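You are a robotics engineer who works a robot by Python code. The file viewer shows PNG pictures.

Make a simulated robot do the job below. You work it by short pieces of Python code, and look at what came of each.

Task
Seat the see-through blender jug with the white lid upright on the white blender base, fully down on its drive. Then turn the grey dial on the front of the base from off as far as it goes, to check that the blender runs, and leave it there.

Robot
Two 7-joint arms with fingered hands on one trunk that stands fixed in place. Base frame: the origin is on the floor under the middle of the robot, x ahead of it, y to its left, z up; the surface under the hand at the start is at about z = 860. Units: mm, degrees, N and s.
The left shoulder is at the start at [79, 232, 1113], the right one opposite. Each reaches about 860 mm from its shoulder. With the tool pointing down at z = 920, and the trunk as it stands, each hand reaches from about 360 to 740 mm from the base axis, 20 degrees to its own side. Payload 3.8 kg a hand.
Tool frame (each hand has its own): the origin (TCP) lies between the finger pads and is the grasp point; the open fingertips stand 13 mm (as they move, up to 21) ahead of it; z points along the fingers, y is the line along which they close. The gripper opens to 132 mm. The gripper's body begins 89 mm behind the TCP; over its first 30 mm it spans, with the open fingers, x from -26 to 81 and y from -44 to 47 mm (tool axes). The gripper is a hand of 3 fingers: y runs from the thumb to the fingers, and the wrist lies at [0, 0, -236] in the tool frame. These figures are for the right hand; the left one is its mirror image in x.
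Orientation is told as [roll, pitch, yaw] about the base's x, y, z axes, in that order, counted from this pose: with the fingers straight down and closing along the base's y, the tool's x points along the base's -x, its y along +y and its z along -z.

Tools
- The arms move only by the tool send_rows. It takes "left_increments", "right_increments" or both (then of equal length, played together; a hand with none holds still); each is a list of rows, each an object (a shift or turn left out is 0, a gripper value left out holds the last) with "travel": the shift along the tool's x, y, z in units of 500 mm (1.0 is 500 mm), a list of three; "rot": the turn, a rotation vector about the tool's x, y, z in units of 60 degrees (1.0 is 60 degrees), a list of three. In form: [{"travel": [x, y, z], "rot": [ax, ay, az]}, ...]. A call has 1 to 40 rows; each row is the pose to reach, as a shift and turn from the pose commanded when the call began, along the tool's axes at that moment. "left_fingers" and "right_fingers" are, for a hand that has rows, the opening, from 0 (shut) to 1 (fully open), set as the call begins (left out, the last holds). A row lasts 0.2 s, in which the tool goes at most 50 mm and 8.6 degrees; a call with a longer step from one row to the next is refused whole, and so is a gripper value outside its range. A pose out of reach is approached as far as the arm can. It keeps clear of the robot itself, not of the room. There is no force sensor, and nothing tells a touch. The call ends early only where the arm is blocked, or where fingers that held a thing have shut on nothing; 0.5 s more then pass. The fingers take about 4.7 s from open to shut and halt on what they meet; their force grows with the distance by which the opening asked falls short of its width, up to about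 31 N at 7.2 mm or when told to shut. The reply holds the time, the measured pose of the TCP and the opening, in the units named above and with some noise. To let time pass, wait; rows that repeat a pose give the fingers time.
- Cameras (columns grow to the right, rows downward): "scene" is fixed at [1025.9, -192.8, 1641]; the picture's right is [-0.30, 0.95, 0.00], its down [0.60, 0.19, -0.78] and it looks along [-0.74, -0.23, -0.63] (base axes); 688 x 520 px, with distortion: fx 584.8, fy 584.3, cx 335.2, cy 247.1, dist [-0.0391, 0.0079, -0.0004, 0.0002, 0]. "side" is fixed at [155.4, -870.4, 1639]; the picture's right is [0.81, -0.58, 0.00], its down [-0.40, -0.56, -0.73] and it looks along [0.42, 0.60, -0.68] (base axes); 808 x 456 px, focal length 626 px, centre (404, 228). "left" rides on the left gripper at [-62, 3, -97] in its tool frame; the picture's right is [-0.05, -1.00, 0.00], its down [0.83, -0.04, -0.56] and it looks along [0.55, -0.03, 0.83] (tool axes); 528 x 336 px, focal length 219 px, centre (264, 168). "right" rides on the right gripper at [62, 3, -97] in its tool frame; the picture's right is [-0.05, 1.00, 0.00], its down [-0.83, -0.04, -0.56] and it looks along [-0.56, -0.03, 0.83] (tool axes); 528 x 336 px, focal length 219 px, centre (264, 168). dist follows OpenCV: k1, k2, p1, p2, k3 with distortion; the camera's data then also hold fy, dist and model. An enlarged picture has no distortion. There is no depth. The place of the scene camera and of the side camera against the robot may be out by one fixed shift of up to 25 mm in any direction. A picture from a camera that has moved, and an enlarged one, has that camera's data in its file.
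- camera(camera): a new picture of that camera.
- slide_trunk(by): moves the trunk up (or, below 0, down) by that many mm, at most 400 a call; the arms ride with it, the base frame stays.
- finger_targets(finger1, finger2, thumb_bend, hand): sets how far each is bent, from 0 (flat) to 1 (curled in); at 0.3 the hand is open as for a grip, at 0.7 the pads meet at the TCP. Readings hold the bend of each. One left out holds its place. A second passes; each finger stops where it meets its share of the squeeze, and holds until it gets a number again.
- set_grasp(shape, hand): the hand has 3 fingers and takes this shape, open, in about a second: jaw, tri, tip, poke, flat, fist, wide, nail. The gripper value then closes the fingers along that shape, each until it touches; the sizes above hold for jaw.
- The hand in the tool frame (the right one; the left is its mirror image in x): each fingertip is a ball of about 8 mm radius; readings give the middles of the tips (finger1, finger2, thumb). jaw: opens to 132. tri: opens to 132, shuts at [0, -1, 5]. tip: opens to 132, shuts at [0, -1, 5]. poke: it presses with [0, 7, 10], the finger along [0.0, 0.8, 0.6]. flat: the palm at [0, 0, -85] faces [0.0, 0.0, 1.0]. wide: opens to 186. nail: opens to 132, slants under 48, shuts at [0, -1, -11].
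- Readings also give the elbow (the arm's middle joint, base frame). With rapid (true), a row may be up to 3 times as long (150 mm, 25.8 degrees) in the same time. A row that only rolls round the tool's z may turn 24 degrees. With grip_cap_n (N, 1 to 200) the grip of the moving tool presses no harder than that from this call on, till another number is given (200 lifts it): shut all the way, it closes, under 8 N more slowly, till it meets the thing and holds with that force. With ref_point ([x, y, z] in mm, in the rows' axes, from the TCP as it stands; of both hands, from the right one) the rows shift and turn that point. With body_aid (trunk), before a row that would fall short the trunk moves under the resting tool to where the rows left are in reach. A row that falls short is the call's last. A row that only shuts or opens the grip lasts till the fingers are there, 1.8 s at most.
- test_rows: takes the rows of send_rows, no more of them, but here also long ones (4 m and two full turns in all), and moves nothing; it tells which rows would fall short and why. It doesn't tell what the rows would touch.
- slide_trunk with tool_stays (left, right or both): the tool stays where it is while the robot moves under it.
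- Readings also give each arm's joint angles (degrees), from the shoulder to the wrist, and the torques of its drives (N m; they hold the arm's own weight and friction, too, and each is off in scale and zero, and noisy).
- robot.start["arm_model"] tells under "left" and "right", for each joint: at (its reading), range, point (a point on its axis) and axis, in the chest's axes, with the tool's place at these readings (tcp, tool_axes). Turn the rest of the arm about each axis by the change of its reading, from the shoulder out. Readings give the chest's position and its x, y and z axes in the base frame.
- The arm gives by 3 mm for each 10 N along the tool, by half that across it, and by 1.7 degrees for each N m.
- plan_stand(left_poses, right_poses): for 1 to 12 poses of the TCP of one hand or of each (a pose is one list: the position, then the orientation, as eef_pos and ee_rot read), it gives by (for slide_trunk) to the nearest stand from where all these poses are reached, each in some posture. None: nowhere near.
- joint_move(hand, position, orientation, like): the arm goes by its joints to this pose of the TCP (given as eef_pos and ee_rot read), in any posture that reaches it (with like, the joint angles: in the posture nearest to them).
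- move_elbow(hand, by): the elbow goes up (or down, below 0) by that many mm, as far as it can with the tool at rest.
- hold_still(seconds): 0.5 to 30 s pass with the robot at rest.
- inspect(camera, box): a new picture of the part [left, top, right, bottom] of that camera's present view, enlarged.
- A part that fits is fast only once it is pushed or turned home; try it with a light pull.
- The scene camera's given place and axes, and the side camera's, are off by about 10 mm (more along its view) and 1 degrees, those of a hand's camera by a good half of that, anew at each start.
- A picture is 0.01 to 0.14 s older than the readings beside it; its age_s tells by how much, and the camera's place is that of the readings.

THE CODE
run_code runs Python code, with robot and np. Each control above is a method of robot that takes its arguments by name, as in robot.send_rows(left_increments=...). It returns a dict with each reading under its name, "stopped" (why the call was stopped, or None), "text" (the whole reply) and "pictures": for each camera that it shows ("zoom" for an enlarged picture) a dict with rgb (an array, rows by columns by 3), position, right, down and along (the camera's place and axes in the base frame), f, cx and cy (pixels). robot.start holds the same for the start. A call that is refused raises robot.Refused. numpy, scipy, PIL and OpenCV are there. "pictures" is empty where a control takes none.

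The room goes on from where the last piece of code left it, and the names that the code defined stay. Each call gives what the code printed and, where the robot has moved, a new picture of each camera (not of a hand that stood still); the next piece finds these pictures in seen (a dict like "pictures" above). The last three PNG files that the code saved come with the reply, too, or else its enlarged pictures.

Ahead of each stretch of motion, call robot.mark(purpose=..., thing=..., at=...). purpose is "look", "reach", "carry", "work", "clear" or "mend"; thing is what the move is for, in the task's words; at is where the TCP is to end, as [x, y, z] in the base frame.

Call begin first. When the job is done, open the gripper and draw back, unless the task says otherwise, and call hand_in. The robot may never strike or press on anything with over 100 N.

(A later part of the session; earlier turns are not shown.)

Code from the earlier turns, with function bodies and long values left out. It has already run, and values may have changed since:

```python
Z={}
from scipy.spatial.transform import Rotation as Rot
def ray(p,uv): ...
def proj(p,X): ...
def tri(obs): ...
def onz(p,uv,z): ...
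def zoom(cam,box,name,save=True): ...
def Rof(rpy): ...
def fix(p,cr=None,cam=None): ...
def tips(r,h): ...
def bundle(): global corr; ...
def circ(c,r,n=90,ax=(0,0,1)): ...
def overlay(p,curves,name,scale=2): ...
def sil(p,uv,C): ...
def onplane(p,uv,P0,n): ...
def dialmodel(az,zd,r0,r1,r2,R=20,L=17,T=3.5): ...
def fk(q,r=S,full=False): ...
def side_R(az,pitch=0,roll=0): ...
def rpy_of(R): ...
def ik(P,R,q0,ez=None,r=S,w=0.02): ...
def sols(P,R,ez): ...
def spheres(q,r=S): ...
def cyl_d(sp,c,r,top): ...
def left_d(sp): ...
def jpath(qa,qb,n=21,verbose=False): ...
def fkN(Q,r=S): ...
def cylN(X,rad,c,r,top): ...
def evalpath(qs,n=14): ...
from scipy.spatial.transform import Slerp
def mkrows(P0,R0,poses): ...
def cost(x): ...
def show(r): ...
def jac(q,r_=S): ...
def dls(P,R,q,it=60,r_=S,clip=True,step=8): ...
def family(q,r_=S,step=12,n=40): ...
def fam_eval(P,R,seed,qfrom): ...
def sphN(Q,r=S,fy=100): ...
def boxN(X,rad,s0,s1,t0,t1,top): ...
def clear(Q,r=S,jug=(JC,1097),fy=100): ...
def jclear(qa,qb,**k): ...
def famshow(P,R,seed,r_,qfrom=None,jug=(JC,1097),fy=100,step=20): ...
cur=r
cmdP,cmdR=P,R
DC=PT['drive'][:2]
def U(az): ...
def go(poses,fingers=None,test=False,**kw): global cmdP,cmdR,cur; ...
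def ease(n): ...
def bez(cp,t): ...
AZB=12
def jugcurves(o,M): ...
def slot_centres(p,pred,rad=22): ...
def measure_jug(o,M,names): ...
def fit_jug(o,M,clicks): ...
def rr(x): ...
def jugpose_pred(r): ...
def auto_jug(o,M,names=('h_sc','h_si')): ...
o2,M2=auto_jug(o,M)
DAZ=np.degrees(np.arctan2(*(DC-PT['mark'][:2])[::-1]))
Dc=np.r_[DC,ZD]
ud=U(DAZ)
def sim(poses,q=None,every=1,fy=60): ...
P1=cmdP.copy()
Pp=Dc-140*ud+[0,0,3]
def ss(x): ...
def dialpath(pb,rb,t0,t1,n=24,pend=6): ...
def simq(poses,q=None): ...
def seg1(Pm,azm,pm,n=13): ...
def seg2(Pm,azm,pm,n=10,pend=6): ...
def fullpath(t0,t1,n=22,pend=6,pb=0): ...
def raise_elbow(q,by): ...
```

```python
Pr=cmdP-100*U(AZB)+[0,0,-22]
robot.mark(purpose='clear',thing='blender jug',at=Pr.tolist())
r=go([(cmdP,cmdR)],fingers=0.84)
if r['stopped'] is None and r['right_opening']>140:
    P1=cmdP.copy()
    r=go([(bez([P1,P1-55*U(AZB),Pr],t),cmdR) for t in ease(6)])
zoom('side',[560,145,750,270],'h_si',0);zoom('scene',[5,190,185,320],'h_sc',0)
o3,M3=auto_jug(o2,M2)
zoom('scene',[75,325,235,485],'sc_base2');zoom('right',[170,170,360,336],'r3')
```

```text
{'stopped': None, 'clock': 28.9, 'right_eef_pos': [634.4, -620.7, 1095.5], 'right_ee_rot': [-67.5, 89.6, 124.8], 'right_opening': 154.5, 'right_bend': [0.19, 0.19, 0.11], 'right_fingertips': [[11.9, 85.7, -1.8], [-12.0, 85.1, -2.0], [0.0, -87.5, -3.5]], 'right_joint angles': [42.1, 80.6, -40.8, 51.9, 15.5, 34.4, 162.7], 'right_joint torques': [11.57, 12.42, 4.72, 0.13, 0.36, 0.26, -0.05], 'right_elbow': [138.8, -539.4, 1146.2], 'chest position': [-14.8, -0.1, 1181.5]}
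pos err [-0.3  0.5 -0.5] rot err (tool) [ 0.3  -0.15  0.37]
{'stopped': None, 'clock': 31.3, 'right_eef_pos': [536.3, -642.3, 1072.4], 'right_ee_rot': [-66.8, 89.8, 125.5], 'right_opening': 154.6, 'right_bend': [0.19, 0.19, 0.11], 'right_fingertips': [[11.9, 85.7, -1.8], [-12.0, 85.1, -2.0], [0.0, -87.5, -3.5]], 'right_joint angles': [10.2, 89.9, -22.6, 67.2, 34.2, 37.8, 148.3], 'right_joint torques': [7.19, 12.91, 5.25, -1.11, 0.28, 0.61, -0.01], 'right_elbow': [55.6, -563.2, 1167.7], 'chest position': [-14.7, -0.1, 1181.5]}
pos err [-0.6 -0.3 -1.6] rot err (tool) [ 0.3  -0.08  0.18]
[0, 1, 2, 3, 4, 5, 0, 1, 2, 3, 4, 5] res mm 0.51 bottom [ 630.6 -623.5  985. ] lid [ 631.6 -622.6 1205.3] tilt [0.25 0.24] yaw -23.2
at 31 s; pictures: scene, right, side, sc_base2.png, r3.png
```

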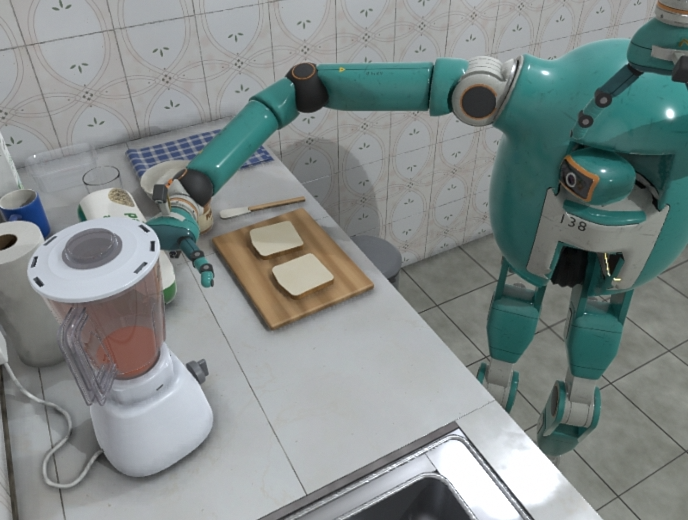

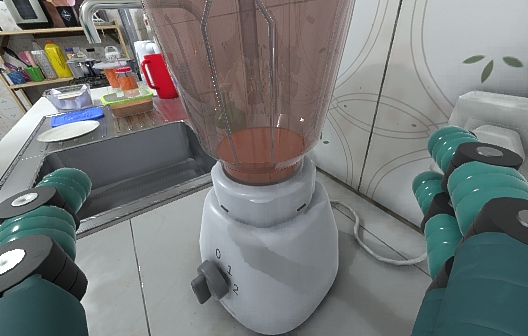

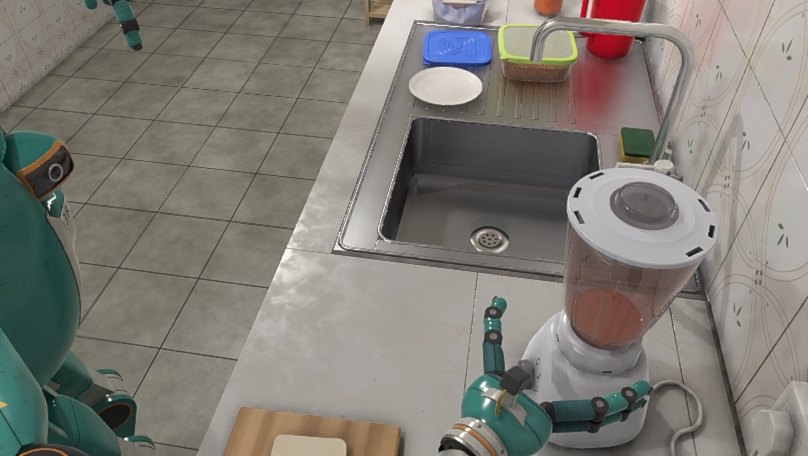

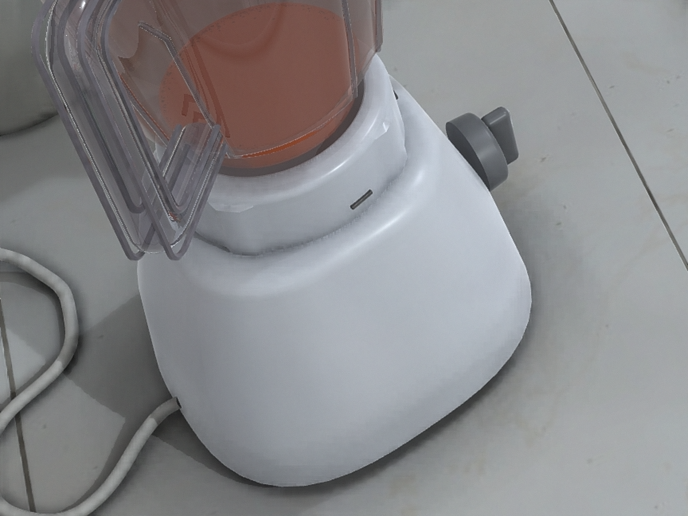

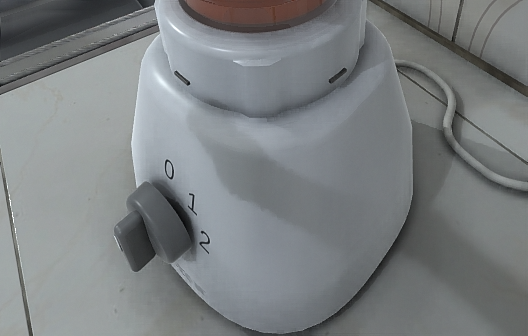

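```python
Pd=Dc-102*ud
robot.mark(purpose='reach',thing='grey dial',at=Pd.tolist())
r=robot.move_elbow(hand='right',by=72);show(r);cur=r
PIT=5
Rd=side_R(DAZ,PIT);Pp=Pd-32*Rd[:,2]
P1=cmdP.copy()
poses=[(bez([P1,P1+[-35,15,-40],Pp-30*Rd[:,2]+[0,0,15],Pp],t),side_R(AZB+(DAZ-AZB)*ss(t/0.95),PIT*t)) for t in ease(16)]
Q=simq(poses)
for i,((P,R),q) in enumerate(zip(poses,Q)):
    w=max(86-i*0.2*14,26);T=P+np.array([[0,-w,6],[-12,w,6]])@R.T
    print(P.round(0),q.round(0),fk(q,cur,True)[2][3].round(0),clear(q,cur,(DC,1221),w),(np.linalg.norm(T[:,:2]-DC,axis=1)-10).round(0))
print(go(poses+[(Pd,Rd),(Pd,side_R(DAZ,PIT,100))],test=True))
```

```text
{'stopped': None, 'clock': 33.6, 'right_eef_pos': [536.5, -642.4, 1072.7], 'right_ee_rot': [-146.4, 89.9, 45.3], 'right_opening': 154.6, 'right_bend': [0.19, 0.19, 0.11], 'right_fingertips': [[11.9, 85.7, -1.8], [-12.0, 85.1, -2.0], [0.0, -87.5, -3.5]], 'right_joint angles': [59.9, 99.1, -95.5, 69.4, 67.9, 50.7, 131.7], 'right_joint torques': [7.9, 9.27, 3.91, -3.46, 0.29, 0.72, 0.0], 'right_elbow': [93.9, -555.9, 1231.7], 'chest position': [-14.7, -0.2, 1181.7]}
[ 534. -641. 1071.] [ 60.  99. -96.  70.  68.  51. 131.] [  92. -553. 1233.] {'jug': 41, 'ctr': 149, 'oth': 64} [118. 114.]
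[ 531. -638. 1066.] [ 59. 100. -96.  72.  70.  51. 129.] [  89. -554. 1235.] {'jug': 41, 'ctr': 144, 'oth': 61} [120. 114.]
[ 526. -634. 1058.] [ 58. 101. -96.  75.  73.  50. 125.] [  84. -554. 1237.] {'jug': 41, 'ctr': 135, 'oth': 59} [124. 113.]
[ 521. -628. 1048.] [ 57. 102. -96.  80.  79.  48. 118.] [  79. -555. 1240.] {'jug': 42, 'ctr': 124, 'oth': 59} [127. 114.]
[ 515. -619. 1036.] [ 56. 103. -95.  86.  88.  47. 109.] [  74. -555. 1242.] {'jug': 45, 'ctr': 113, 'oth': 67} [130. 116.]
[ 511. -609. 1022.] [ 55. 103. -95.  92.  99.  46.  96.] [  73. -555. 1243.] {'jug': 48, 'ctr': 101, 'oth': 85} [133. 119.]
[ 507. -598. 1007.] [ 55. 102. -96.  99. 113.  49.  82.] [  75. -555. 1240.] {'jug': 52, 'ctr': 87, 'oth': 111} [136. 123.]
[ 505. -586.  991.] [ 55. 100. -96. 104. 126.  53.  70.] [  84. -555. 1232.] {'jug': 57, 'ctr': 73, 'oth': 123} [138. 128.]
[ 504. -575.  976.] [ 56.  97. -96. 107. 136.  59.  61.] [  97. -554. 1220.] {'jug': 62, 'ctr': 58, 'oth': 133} [139. 133.]
[ 504. -565.  962.] [ 56.  94. -96. 109. 144.  66.  54.] [ 112. -551. 1206.] {'jug': 65, 'ctr': 45, 'oth': 142} [139. 136.]
[ 505. -558.  950.] [ 56.  90. -96. 109. 149.  71.  51.] [ 126. -547. 1193.] {'jug': 67, 'ctr': 36, 'oth': 152} [139. 138.]
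[ 507. -553.  940.] [ 57.  87. -95. 109. 153.  74.  48.] [ 137. -543. 1182.] {'jug': 67, 'ctr': 29, 'oth': 160} [137. 138.]
[ 510. -551.  933.] [ 57.  85. -95. 108. 155.  76.  48.] [ 144. -540. 1175.] {'jug': 65, 'ctr': 24, 'oth': 167} [134. 136.]
[ 513. -551.  929.] [ 57.  84. -95. 107. 155.  76.  47.] [ 149. -539. 1171.] {'jug': 62, 'ctr': 21, 'oth': 171} [131. 133.]
[ 516. -552.  926.] [ 57.  84. -95. 106. 155.  75.  47.] [ 150. -538. 1169.] {'jug': 58, 'ctr': 20, 'oth': 175} [128. 129.]
[ 518. -553.  924.] [ 57.  84. -95. 105. 156.  75.  47.] [ 151. -537. 1168.] {'jug': 55, 'ctr': 19, 'oth': 178} [125. 126.]
every row is in reach
right fingertips at the last pose, as now bent (base frame): [[538.0, -562.0, 835.0], [551.0, -542.0, 840.0], [541.0, -585.0, 1007.0]]
at 34 s; pictures: scene, right, side
```

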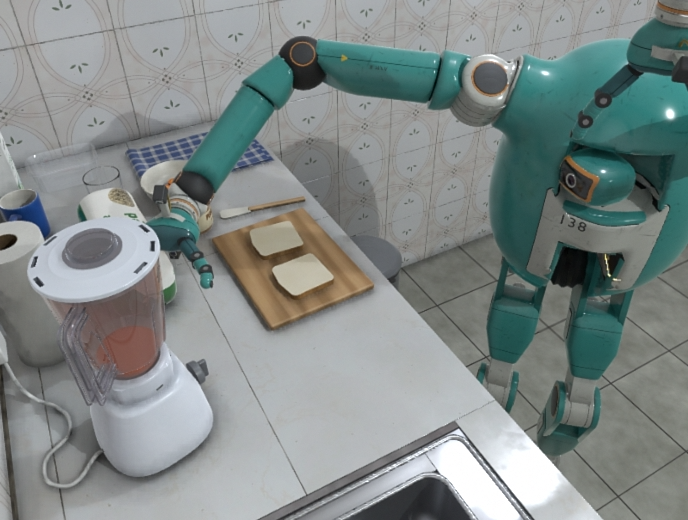

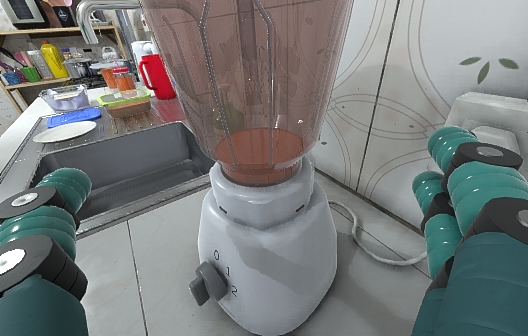

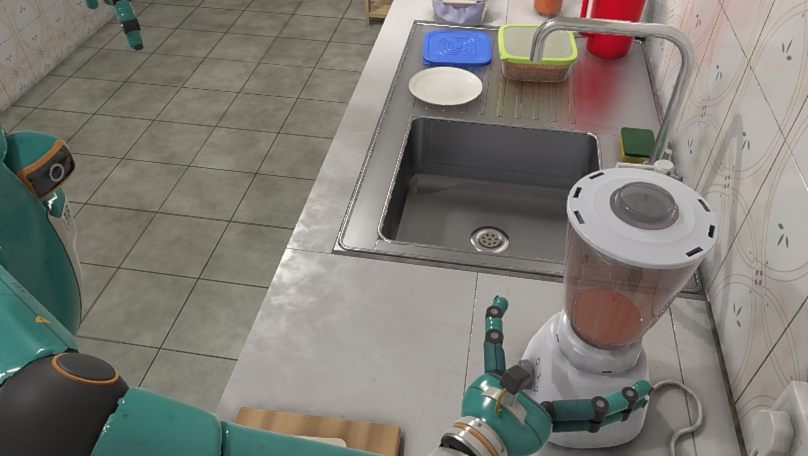

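```python
r=go(poses,fingers=0.18)
def dialm(ang=0,c=None,az=None,r0=76.5,r1=88,r2=101.5,R=19,L=17,T=3.5):
    c=Dc if c is None else c;n=-U(DAZ if az is None else az);M=Rot.from_rotvec(-n*np.radians(ang)).as_matrix()
    s=M@np.cross([0,0,1],n);up=M@np.array([0,0,1.]);box=[]
    for t in np.linspace(0,1,25):
        for sg in(-1,1):
            for sz in(-1,1): box.append(c+n*(r1+t*(r2-r1))+s*T*sg+up*L*sz)
            for rr in (r1,r2): box.append(c+n*rr+s*T*sg+up*L*(2*t-1))
    return [circ(c+n*r0,R,ax=n),circ(c+n*r1,R,ax=n),np.array(box)]
zoom('right',[185,85,345,225],'r4',0);zoom('side',[450,330,570,410],'si4',0);zoom('scene',[165,320,285,400],'sc4',0)
for i,n in enumerate(['r4','si4','sc4']): overlay(fix(Z[n]),dialm()+[tips(cur,'right')],'o%d'%i,2)
```

```text
{'stopped': None, 'clock': 37.3, 'right_eef_pos': [517.7, -552.9, 923.8], 'right_ee_rot': [-2.5, 85.0, 145.4], 'right_opening': 33.5, 'right_bend': [0.6, 0.6, 0.6], 'right_fingertips': [[11.8, 25.0, 5.0], [-12.1, 24.6, 4.8], [0.4, -26.4, 4.4]], 'right_joint angles': [57.3, 83.6, -95.2, 105.1, 156.0, 75.0, 47.7], 'right_joint torques': [10.63, 7.73, 3.86, 0.36, -0.35, 0.92, -0.13], 'right_elbow': [152.3, -535.8, 1169.0], 'chest position': [-14.4, -0.1, 1181.2]}
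pos err [-0.1 -0.3 -0.7] rot err (tool) [-0.19  0.01  0.24]
at 37 s; pictures: scene, right, side, o0.png, o1.png, o2.png
```

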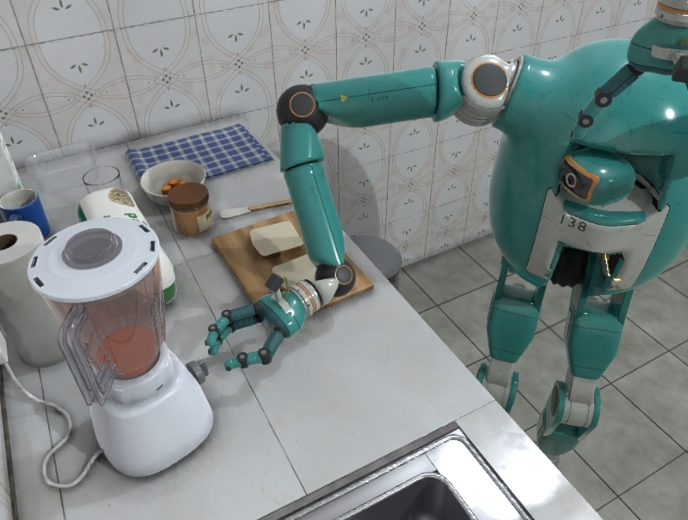

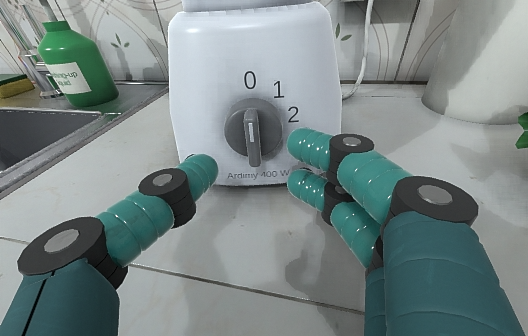

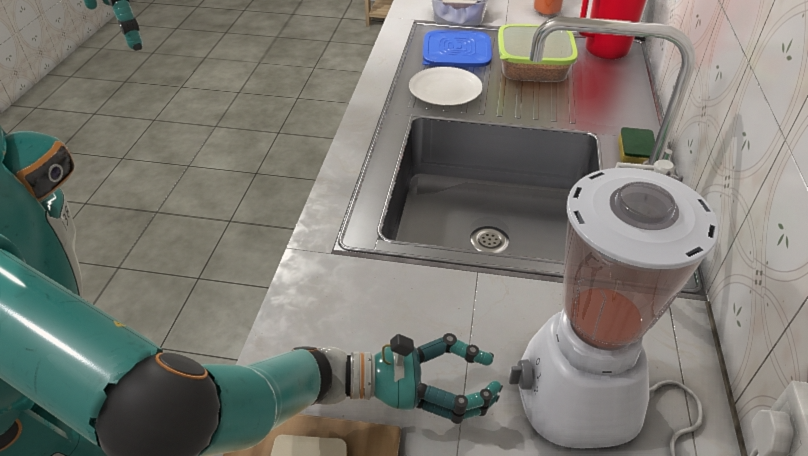

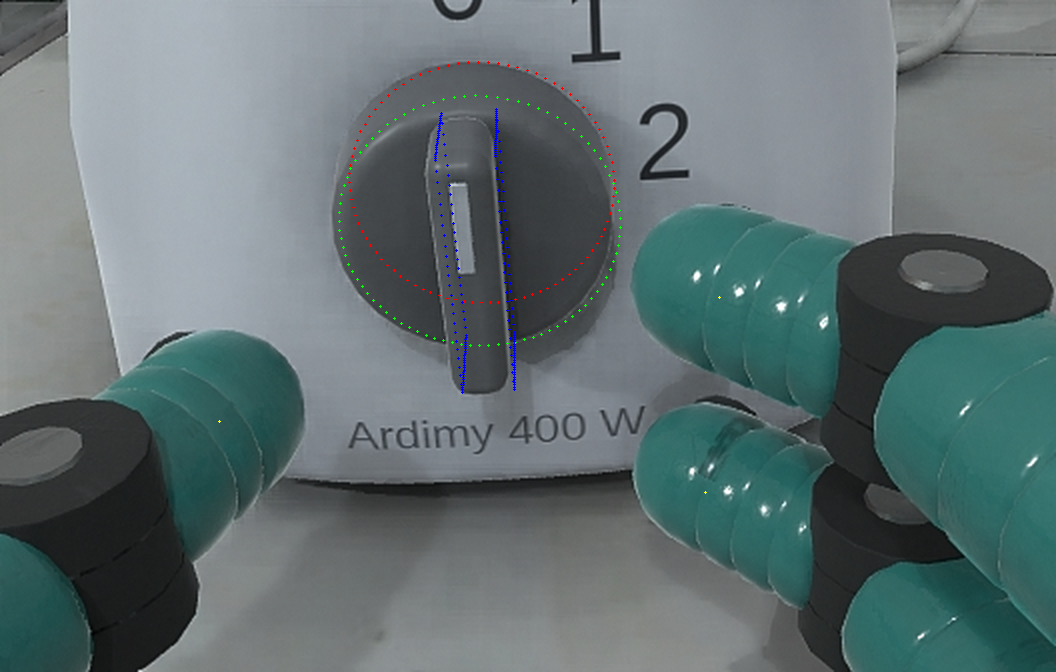

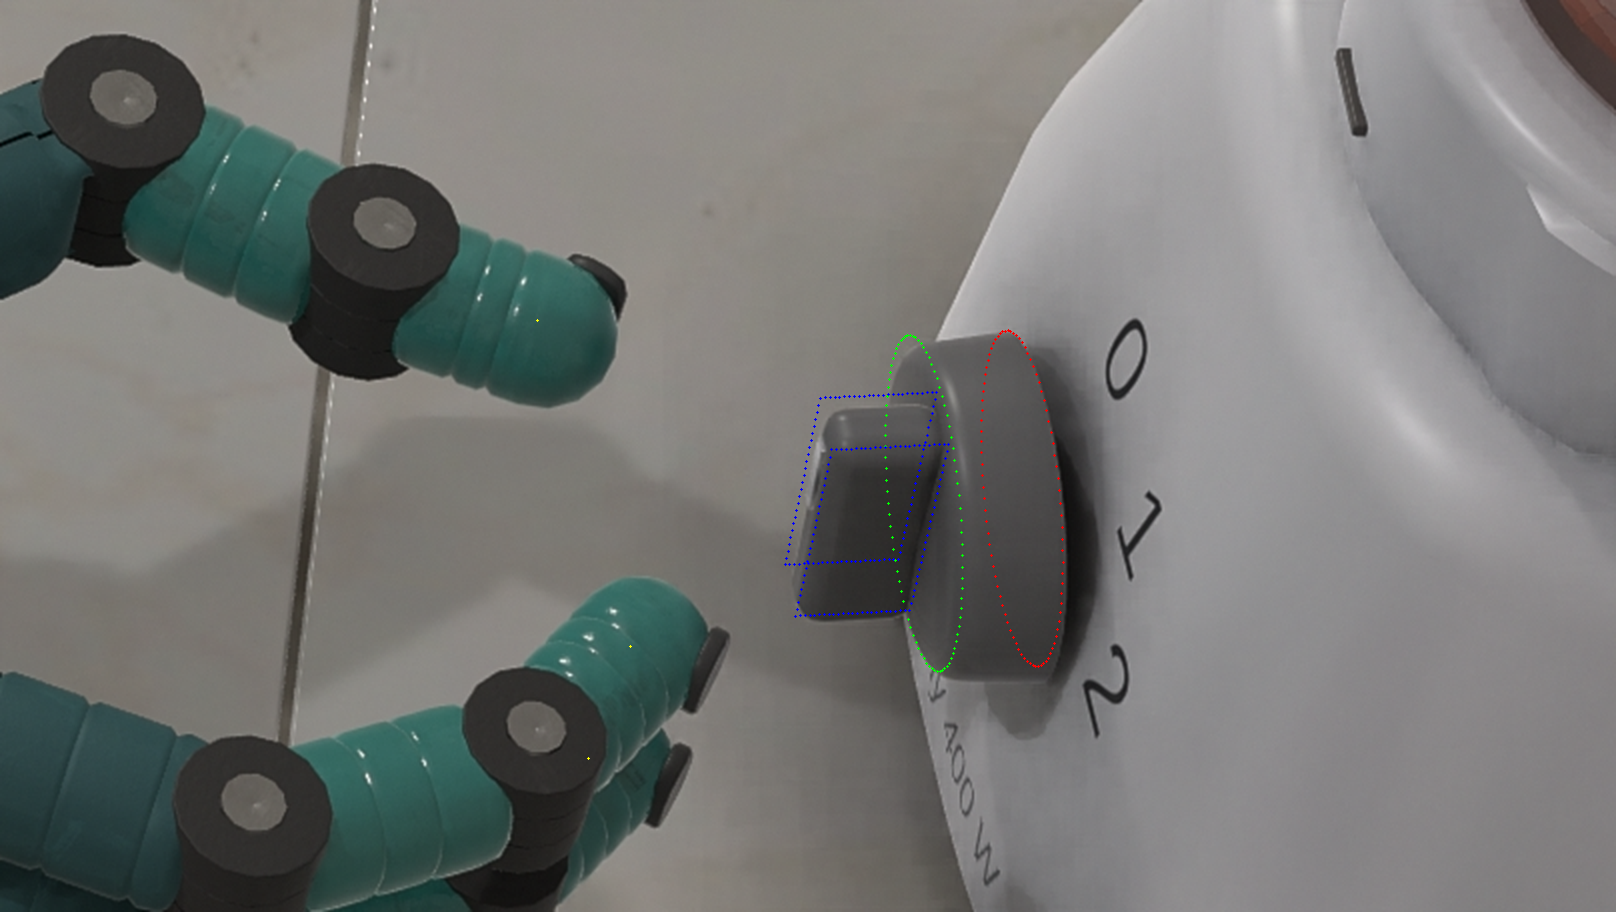

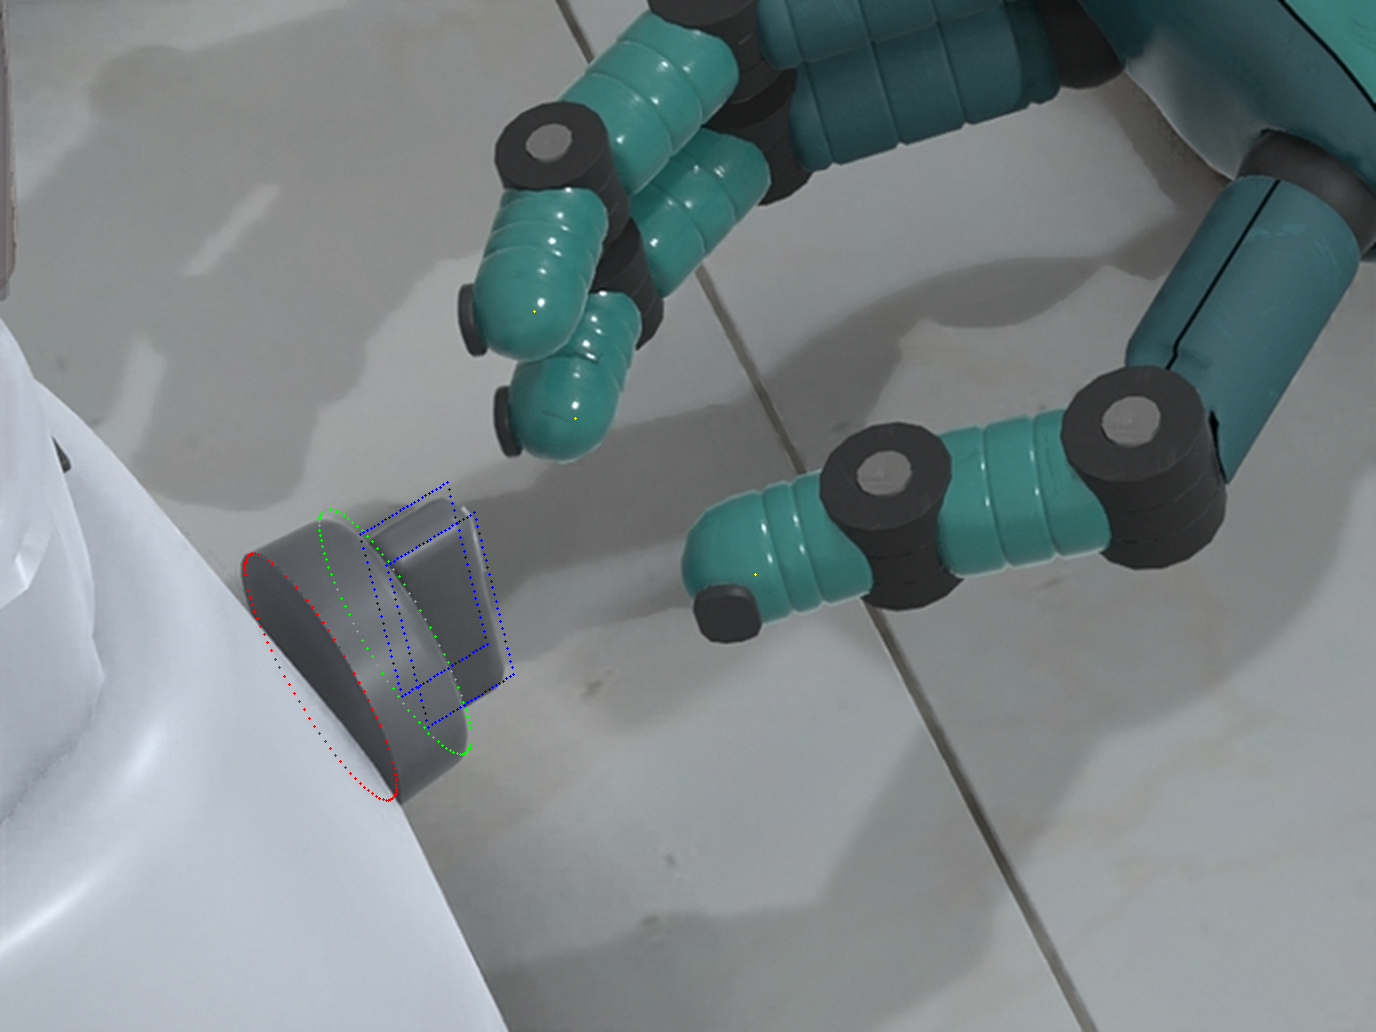

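```python
Rd=side_R(DAZ-6,2);pin=np.array([0,-0.5,4.6])
Pd=Dc-97.9*ud-Rd@pin
P1=cmdP.copy();sl=Slerp([0,1],Rot.from_matrix([cmdR,Rd]))
poses=[(P1+(Pd-P1)*t,sl(min(1,1.3*t)).as_matrix()) for t in ease(6)]
def rolled(a,P=None,R=None):
    P=Pd if P is None else P;R=Rd if R is None else R
    M=Rot.from_rotvec(ud*np.radians(a)).as_matrix();return Dc+M@(P-Dc),M@R
Q=simq(poses+[rolled(a) for a in range(0,100,10)]);print(Q[[5,-1]].round(0),fk(Q[-1],cur,True)[2][3])
t=go(poses+[rolled(45),rolled(92)],test=True);print(t)
if t.startswith('every'):
    robot.mark(purpose='reach',thing='grey dial',at=Pd.tolist())
    r=go(poses,fingers=0.10)
    if r['stopped'] is None: r=go([(cmdP,cmdR)],fingers=0.0)
zoom('right',[175,95,335,235],'r4',0);zoom('side',[460,330,580,410],'si4',0);zoom('scene',[160,325,280,405],'sc4',0)
for i,n in enumerate(['r4','si4','sc4']): overlay(fix(Z[n]),[tips(cur,'right')],'o%d'%i,2)
```

```text
[[ 58.  77. -94.  96. 160.  78.  46.]
 [ 43.  82. -74.  98. 153.  64. 132.]] [ 131.92684071 -542.40241164 1140.92212222]
every row is in reach
right fingertips at the last pose, as now bent (base frame): [[541.0, -580.0, 896.0], [553.0, -559.0, 897.0], [550.0, -574.0, 947.0]]
{'stopped': None, 'clock': 38.9, 'right_eef_pos': [543.3, -568.4, 922.6], 'right_ee_rot': [0.4, 88.0, 143.0], 'right_opening': 19.0, 'right_bend': [0.64, 0.64, 0.64], 'right_fingertips': [[11.6, 17.6, 5.4], [-12.5, 16.9, 5.0], [0.1, -17.4, 3.8]], 'right_joint angles': [59.0, 77.3, -95.2, 96.2, 159.7, 77.9, 47.2], 'right_joint torques': [12.41, 8.08, 4.57, -1.56, -0.35, 0.85, -0.1], 'right_elbow': [177.4, -523.3, 1149.8], 'chest position': [-14.9, 0.2, 1181.4]}
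pos err [-1.1  0.8  0.7] rot err (tool) [ 0.5   0.   -0.03]
{'stopped': None, 'clock': 40.3, 'right_eef_pos': [543.7, -567.8, 921.7], 'right_ee_rot': [0.9, 87.9, 143.3], 'right_opening': 6.1, 'right_bend': [0.7, 0.7, 0.68], 'right_fingertips': [[11.7, 7.7, 4.1], [-11.6, 8.6, 4.6], [-0.4, -10.8, 2.8]], 'right_joint angles': [59.1, 77.2, -95.1, 95.9, 159.7, 77.8, 47.1], 'right_joint torques': [11.54, 8.66, 4.15, -1.68, -0.26, 1.07, -0.05], 'right_elbow': [177.4, -523.3, 1149.8], 'chest position': [-14.6, 0.1, 1181.3]}
pos err [-0.7  1.4 -0.2] rot err (tool) [ 0.3  -0.1  -0.04]
at 40 s; pictures: scene, right, side, o0.png, o1.png, o2.png
```

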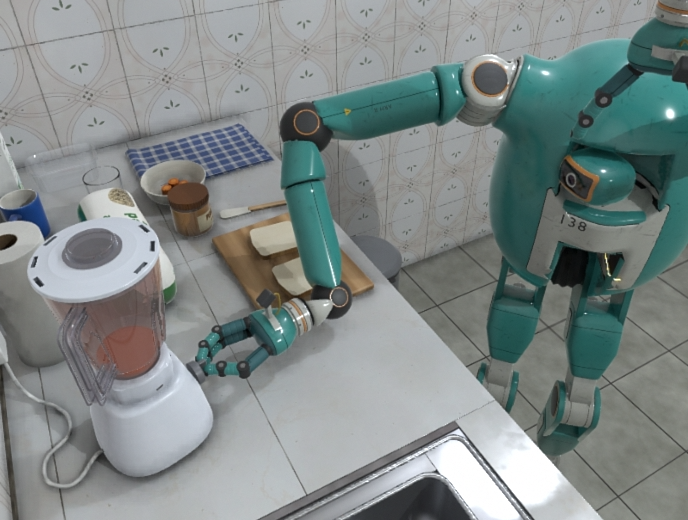

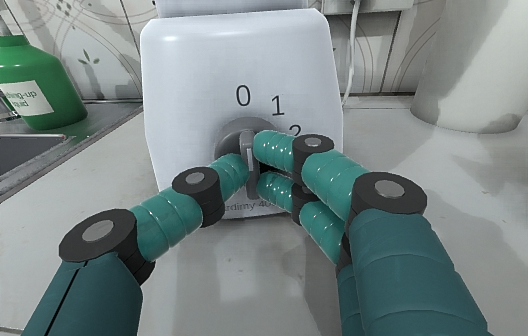

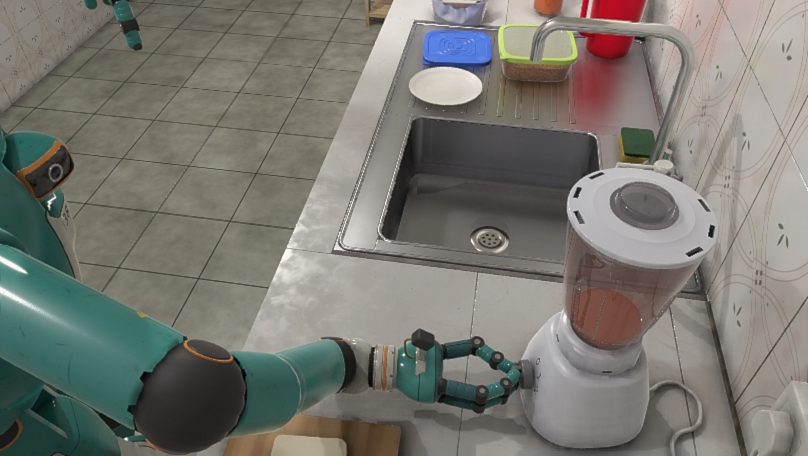

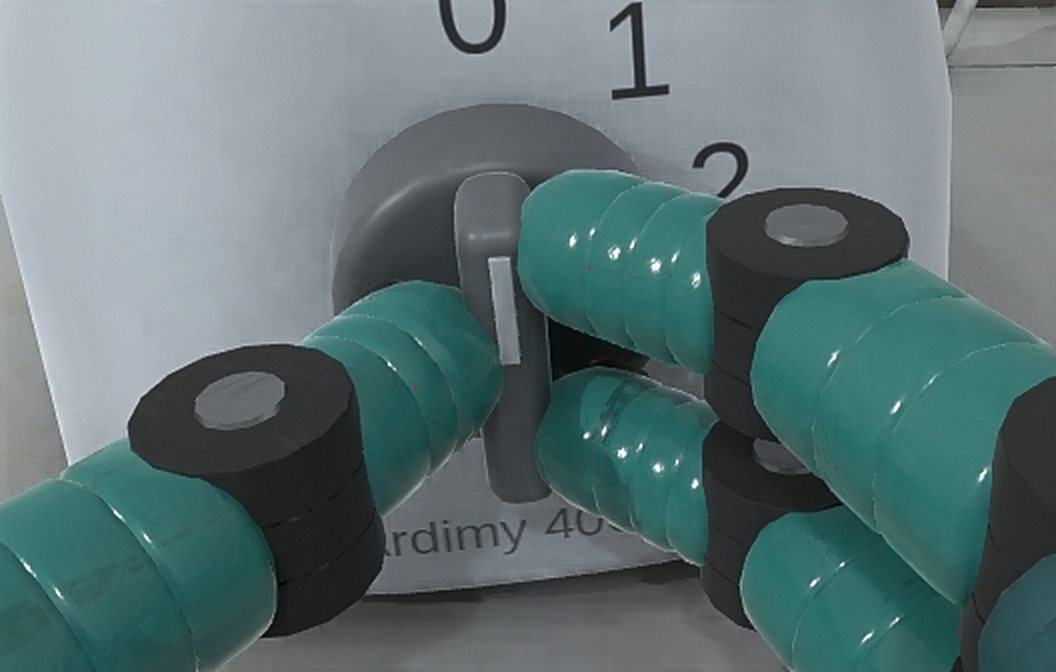

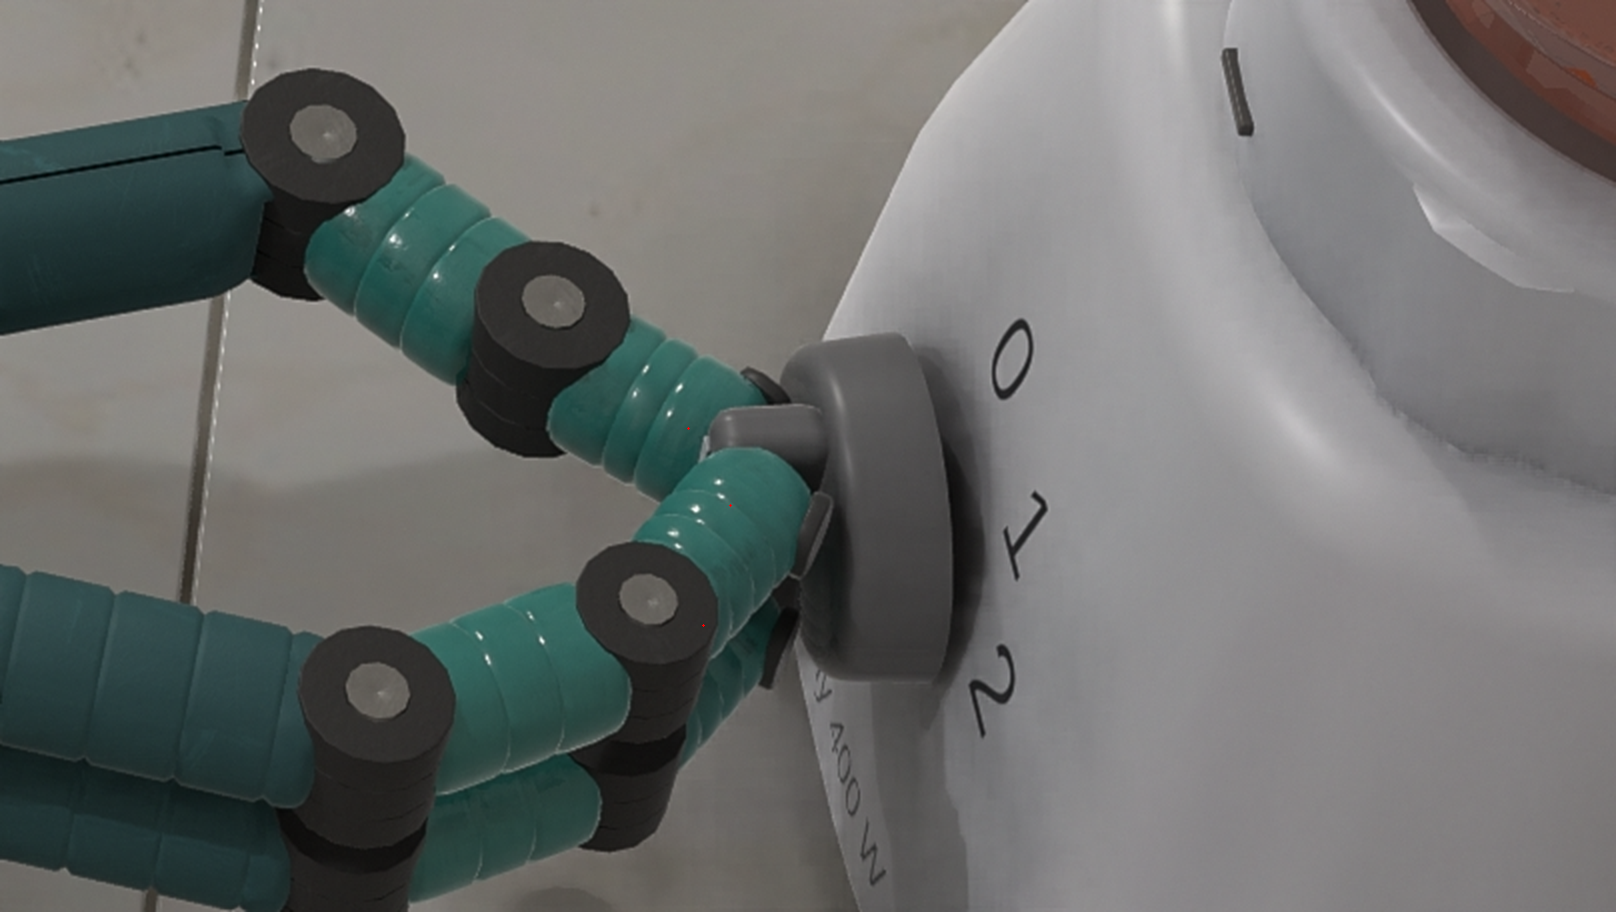

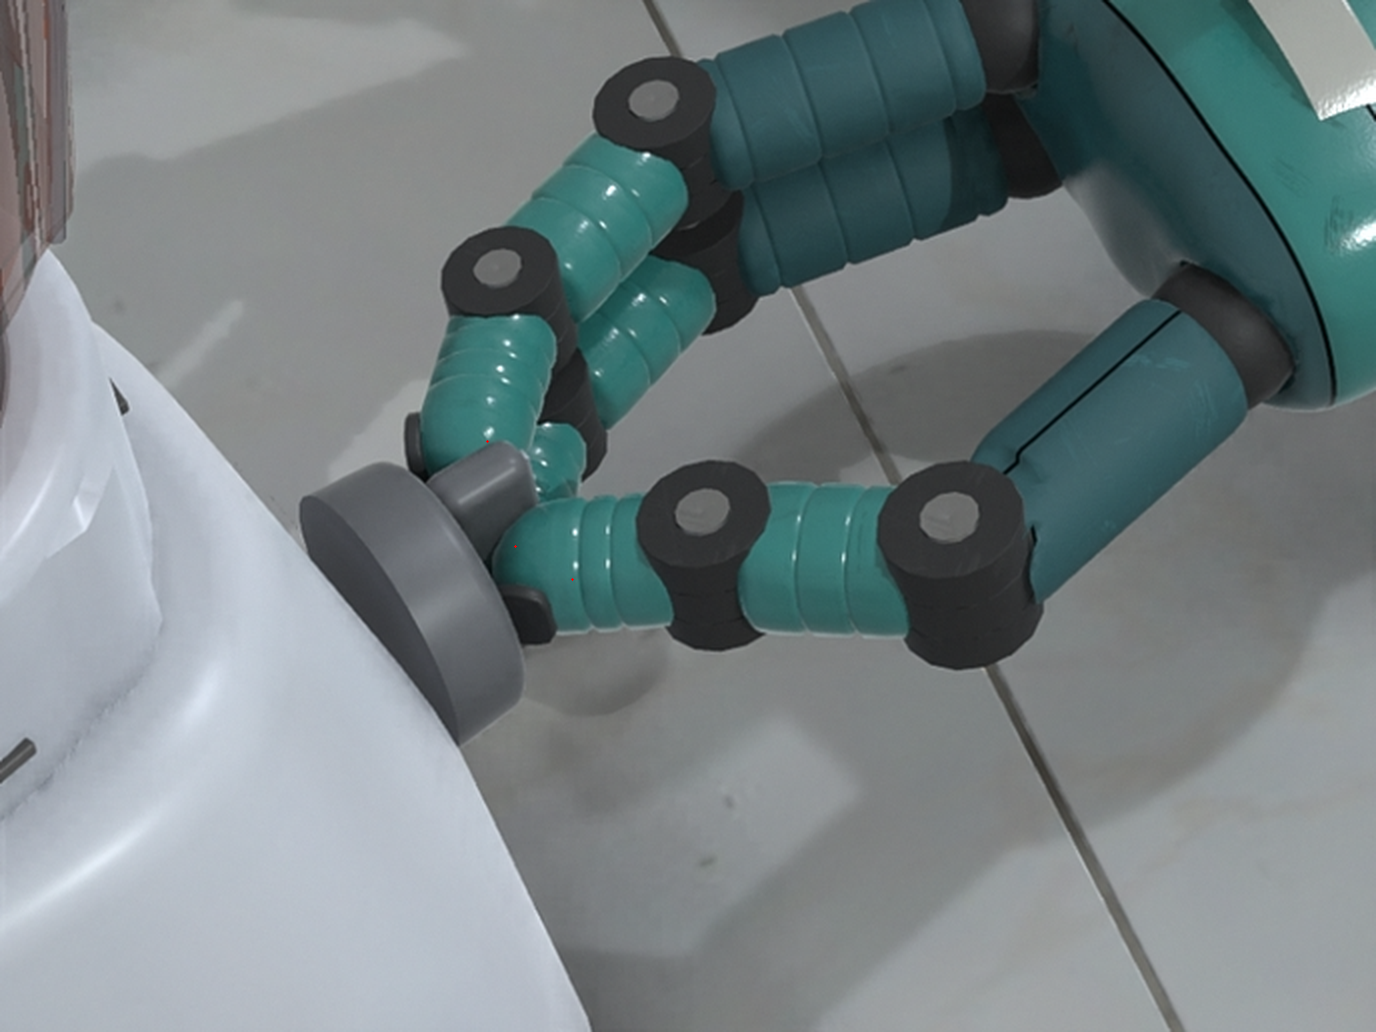

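```python
robot.mark(purpose='work',thing='grey dial',at=rolled(84)[0].tolist())
r=go([rolled(80*t) for t in ease(14)])
zoom('right',[165,85,345,235],'r4',0);zoom('side',[480,335,580,410],'si4',0);zoom('scene',[160,335,260,405],'sc4',0)
for i,n in enumerate(['r4','si4','sc4']): overlay(fix(Z[n]),dialm(80,c=Dc-[0,0,.7])[2:],'o%d'%i,2)
```

```text
{'stopped': None, 'clock': 43.4, 'right_eef_pos': [543.1, -568.4, 919.3], 'right_ee_rot': [-83.5, 9.8, 60.3], 'right_opening': 5.7, 'right_bend': [0.7, 0.7, 0.68], 'right_fingertips': [[12.1, 9.2, 5.4], [-11.7, 8.9, 5.1], [-0.4, -10.8, 2.8]], 'right_joint angles': [45.4, 82.1, -76.9, 98.5, 154.6, 64.9, 121.8], 'right_joint torques': [13.7, 9.86, 6.87, 0.79, -1.11, 0.91, -0.03], 'right_elbow': [135.4, -539.6, 1142.0], 'chest position': [-14.4, -0.5, 1181.1]}
pos err [-1.2  0.9 -2.4] rot err (tool) [-0.12 -0.17 -0.03]
at 43 s; pictures: scene, right, side, o0.png, o1.png, o2.png
```

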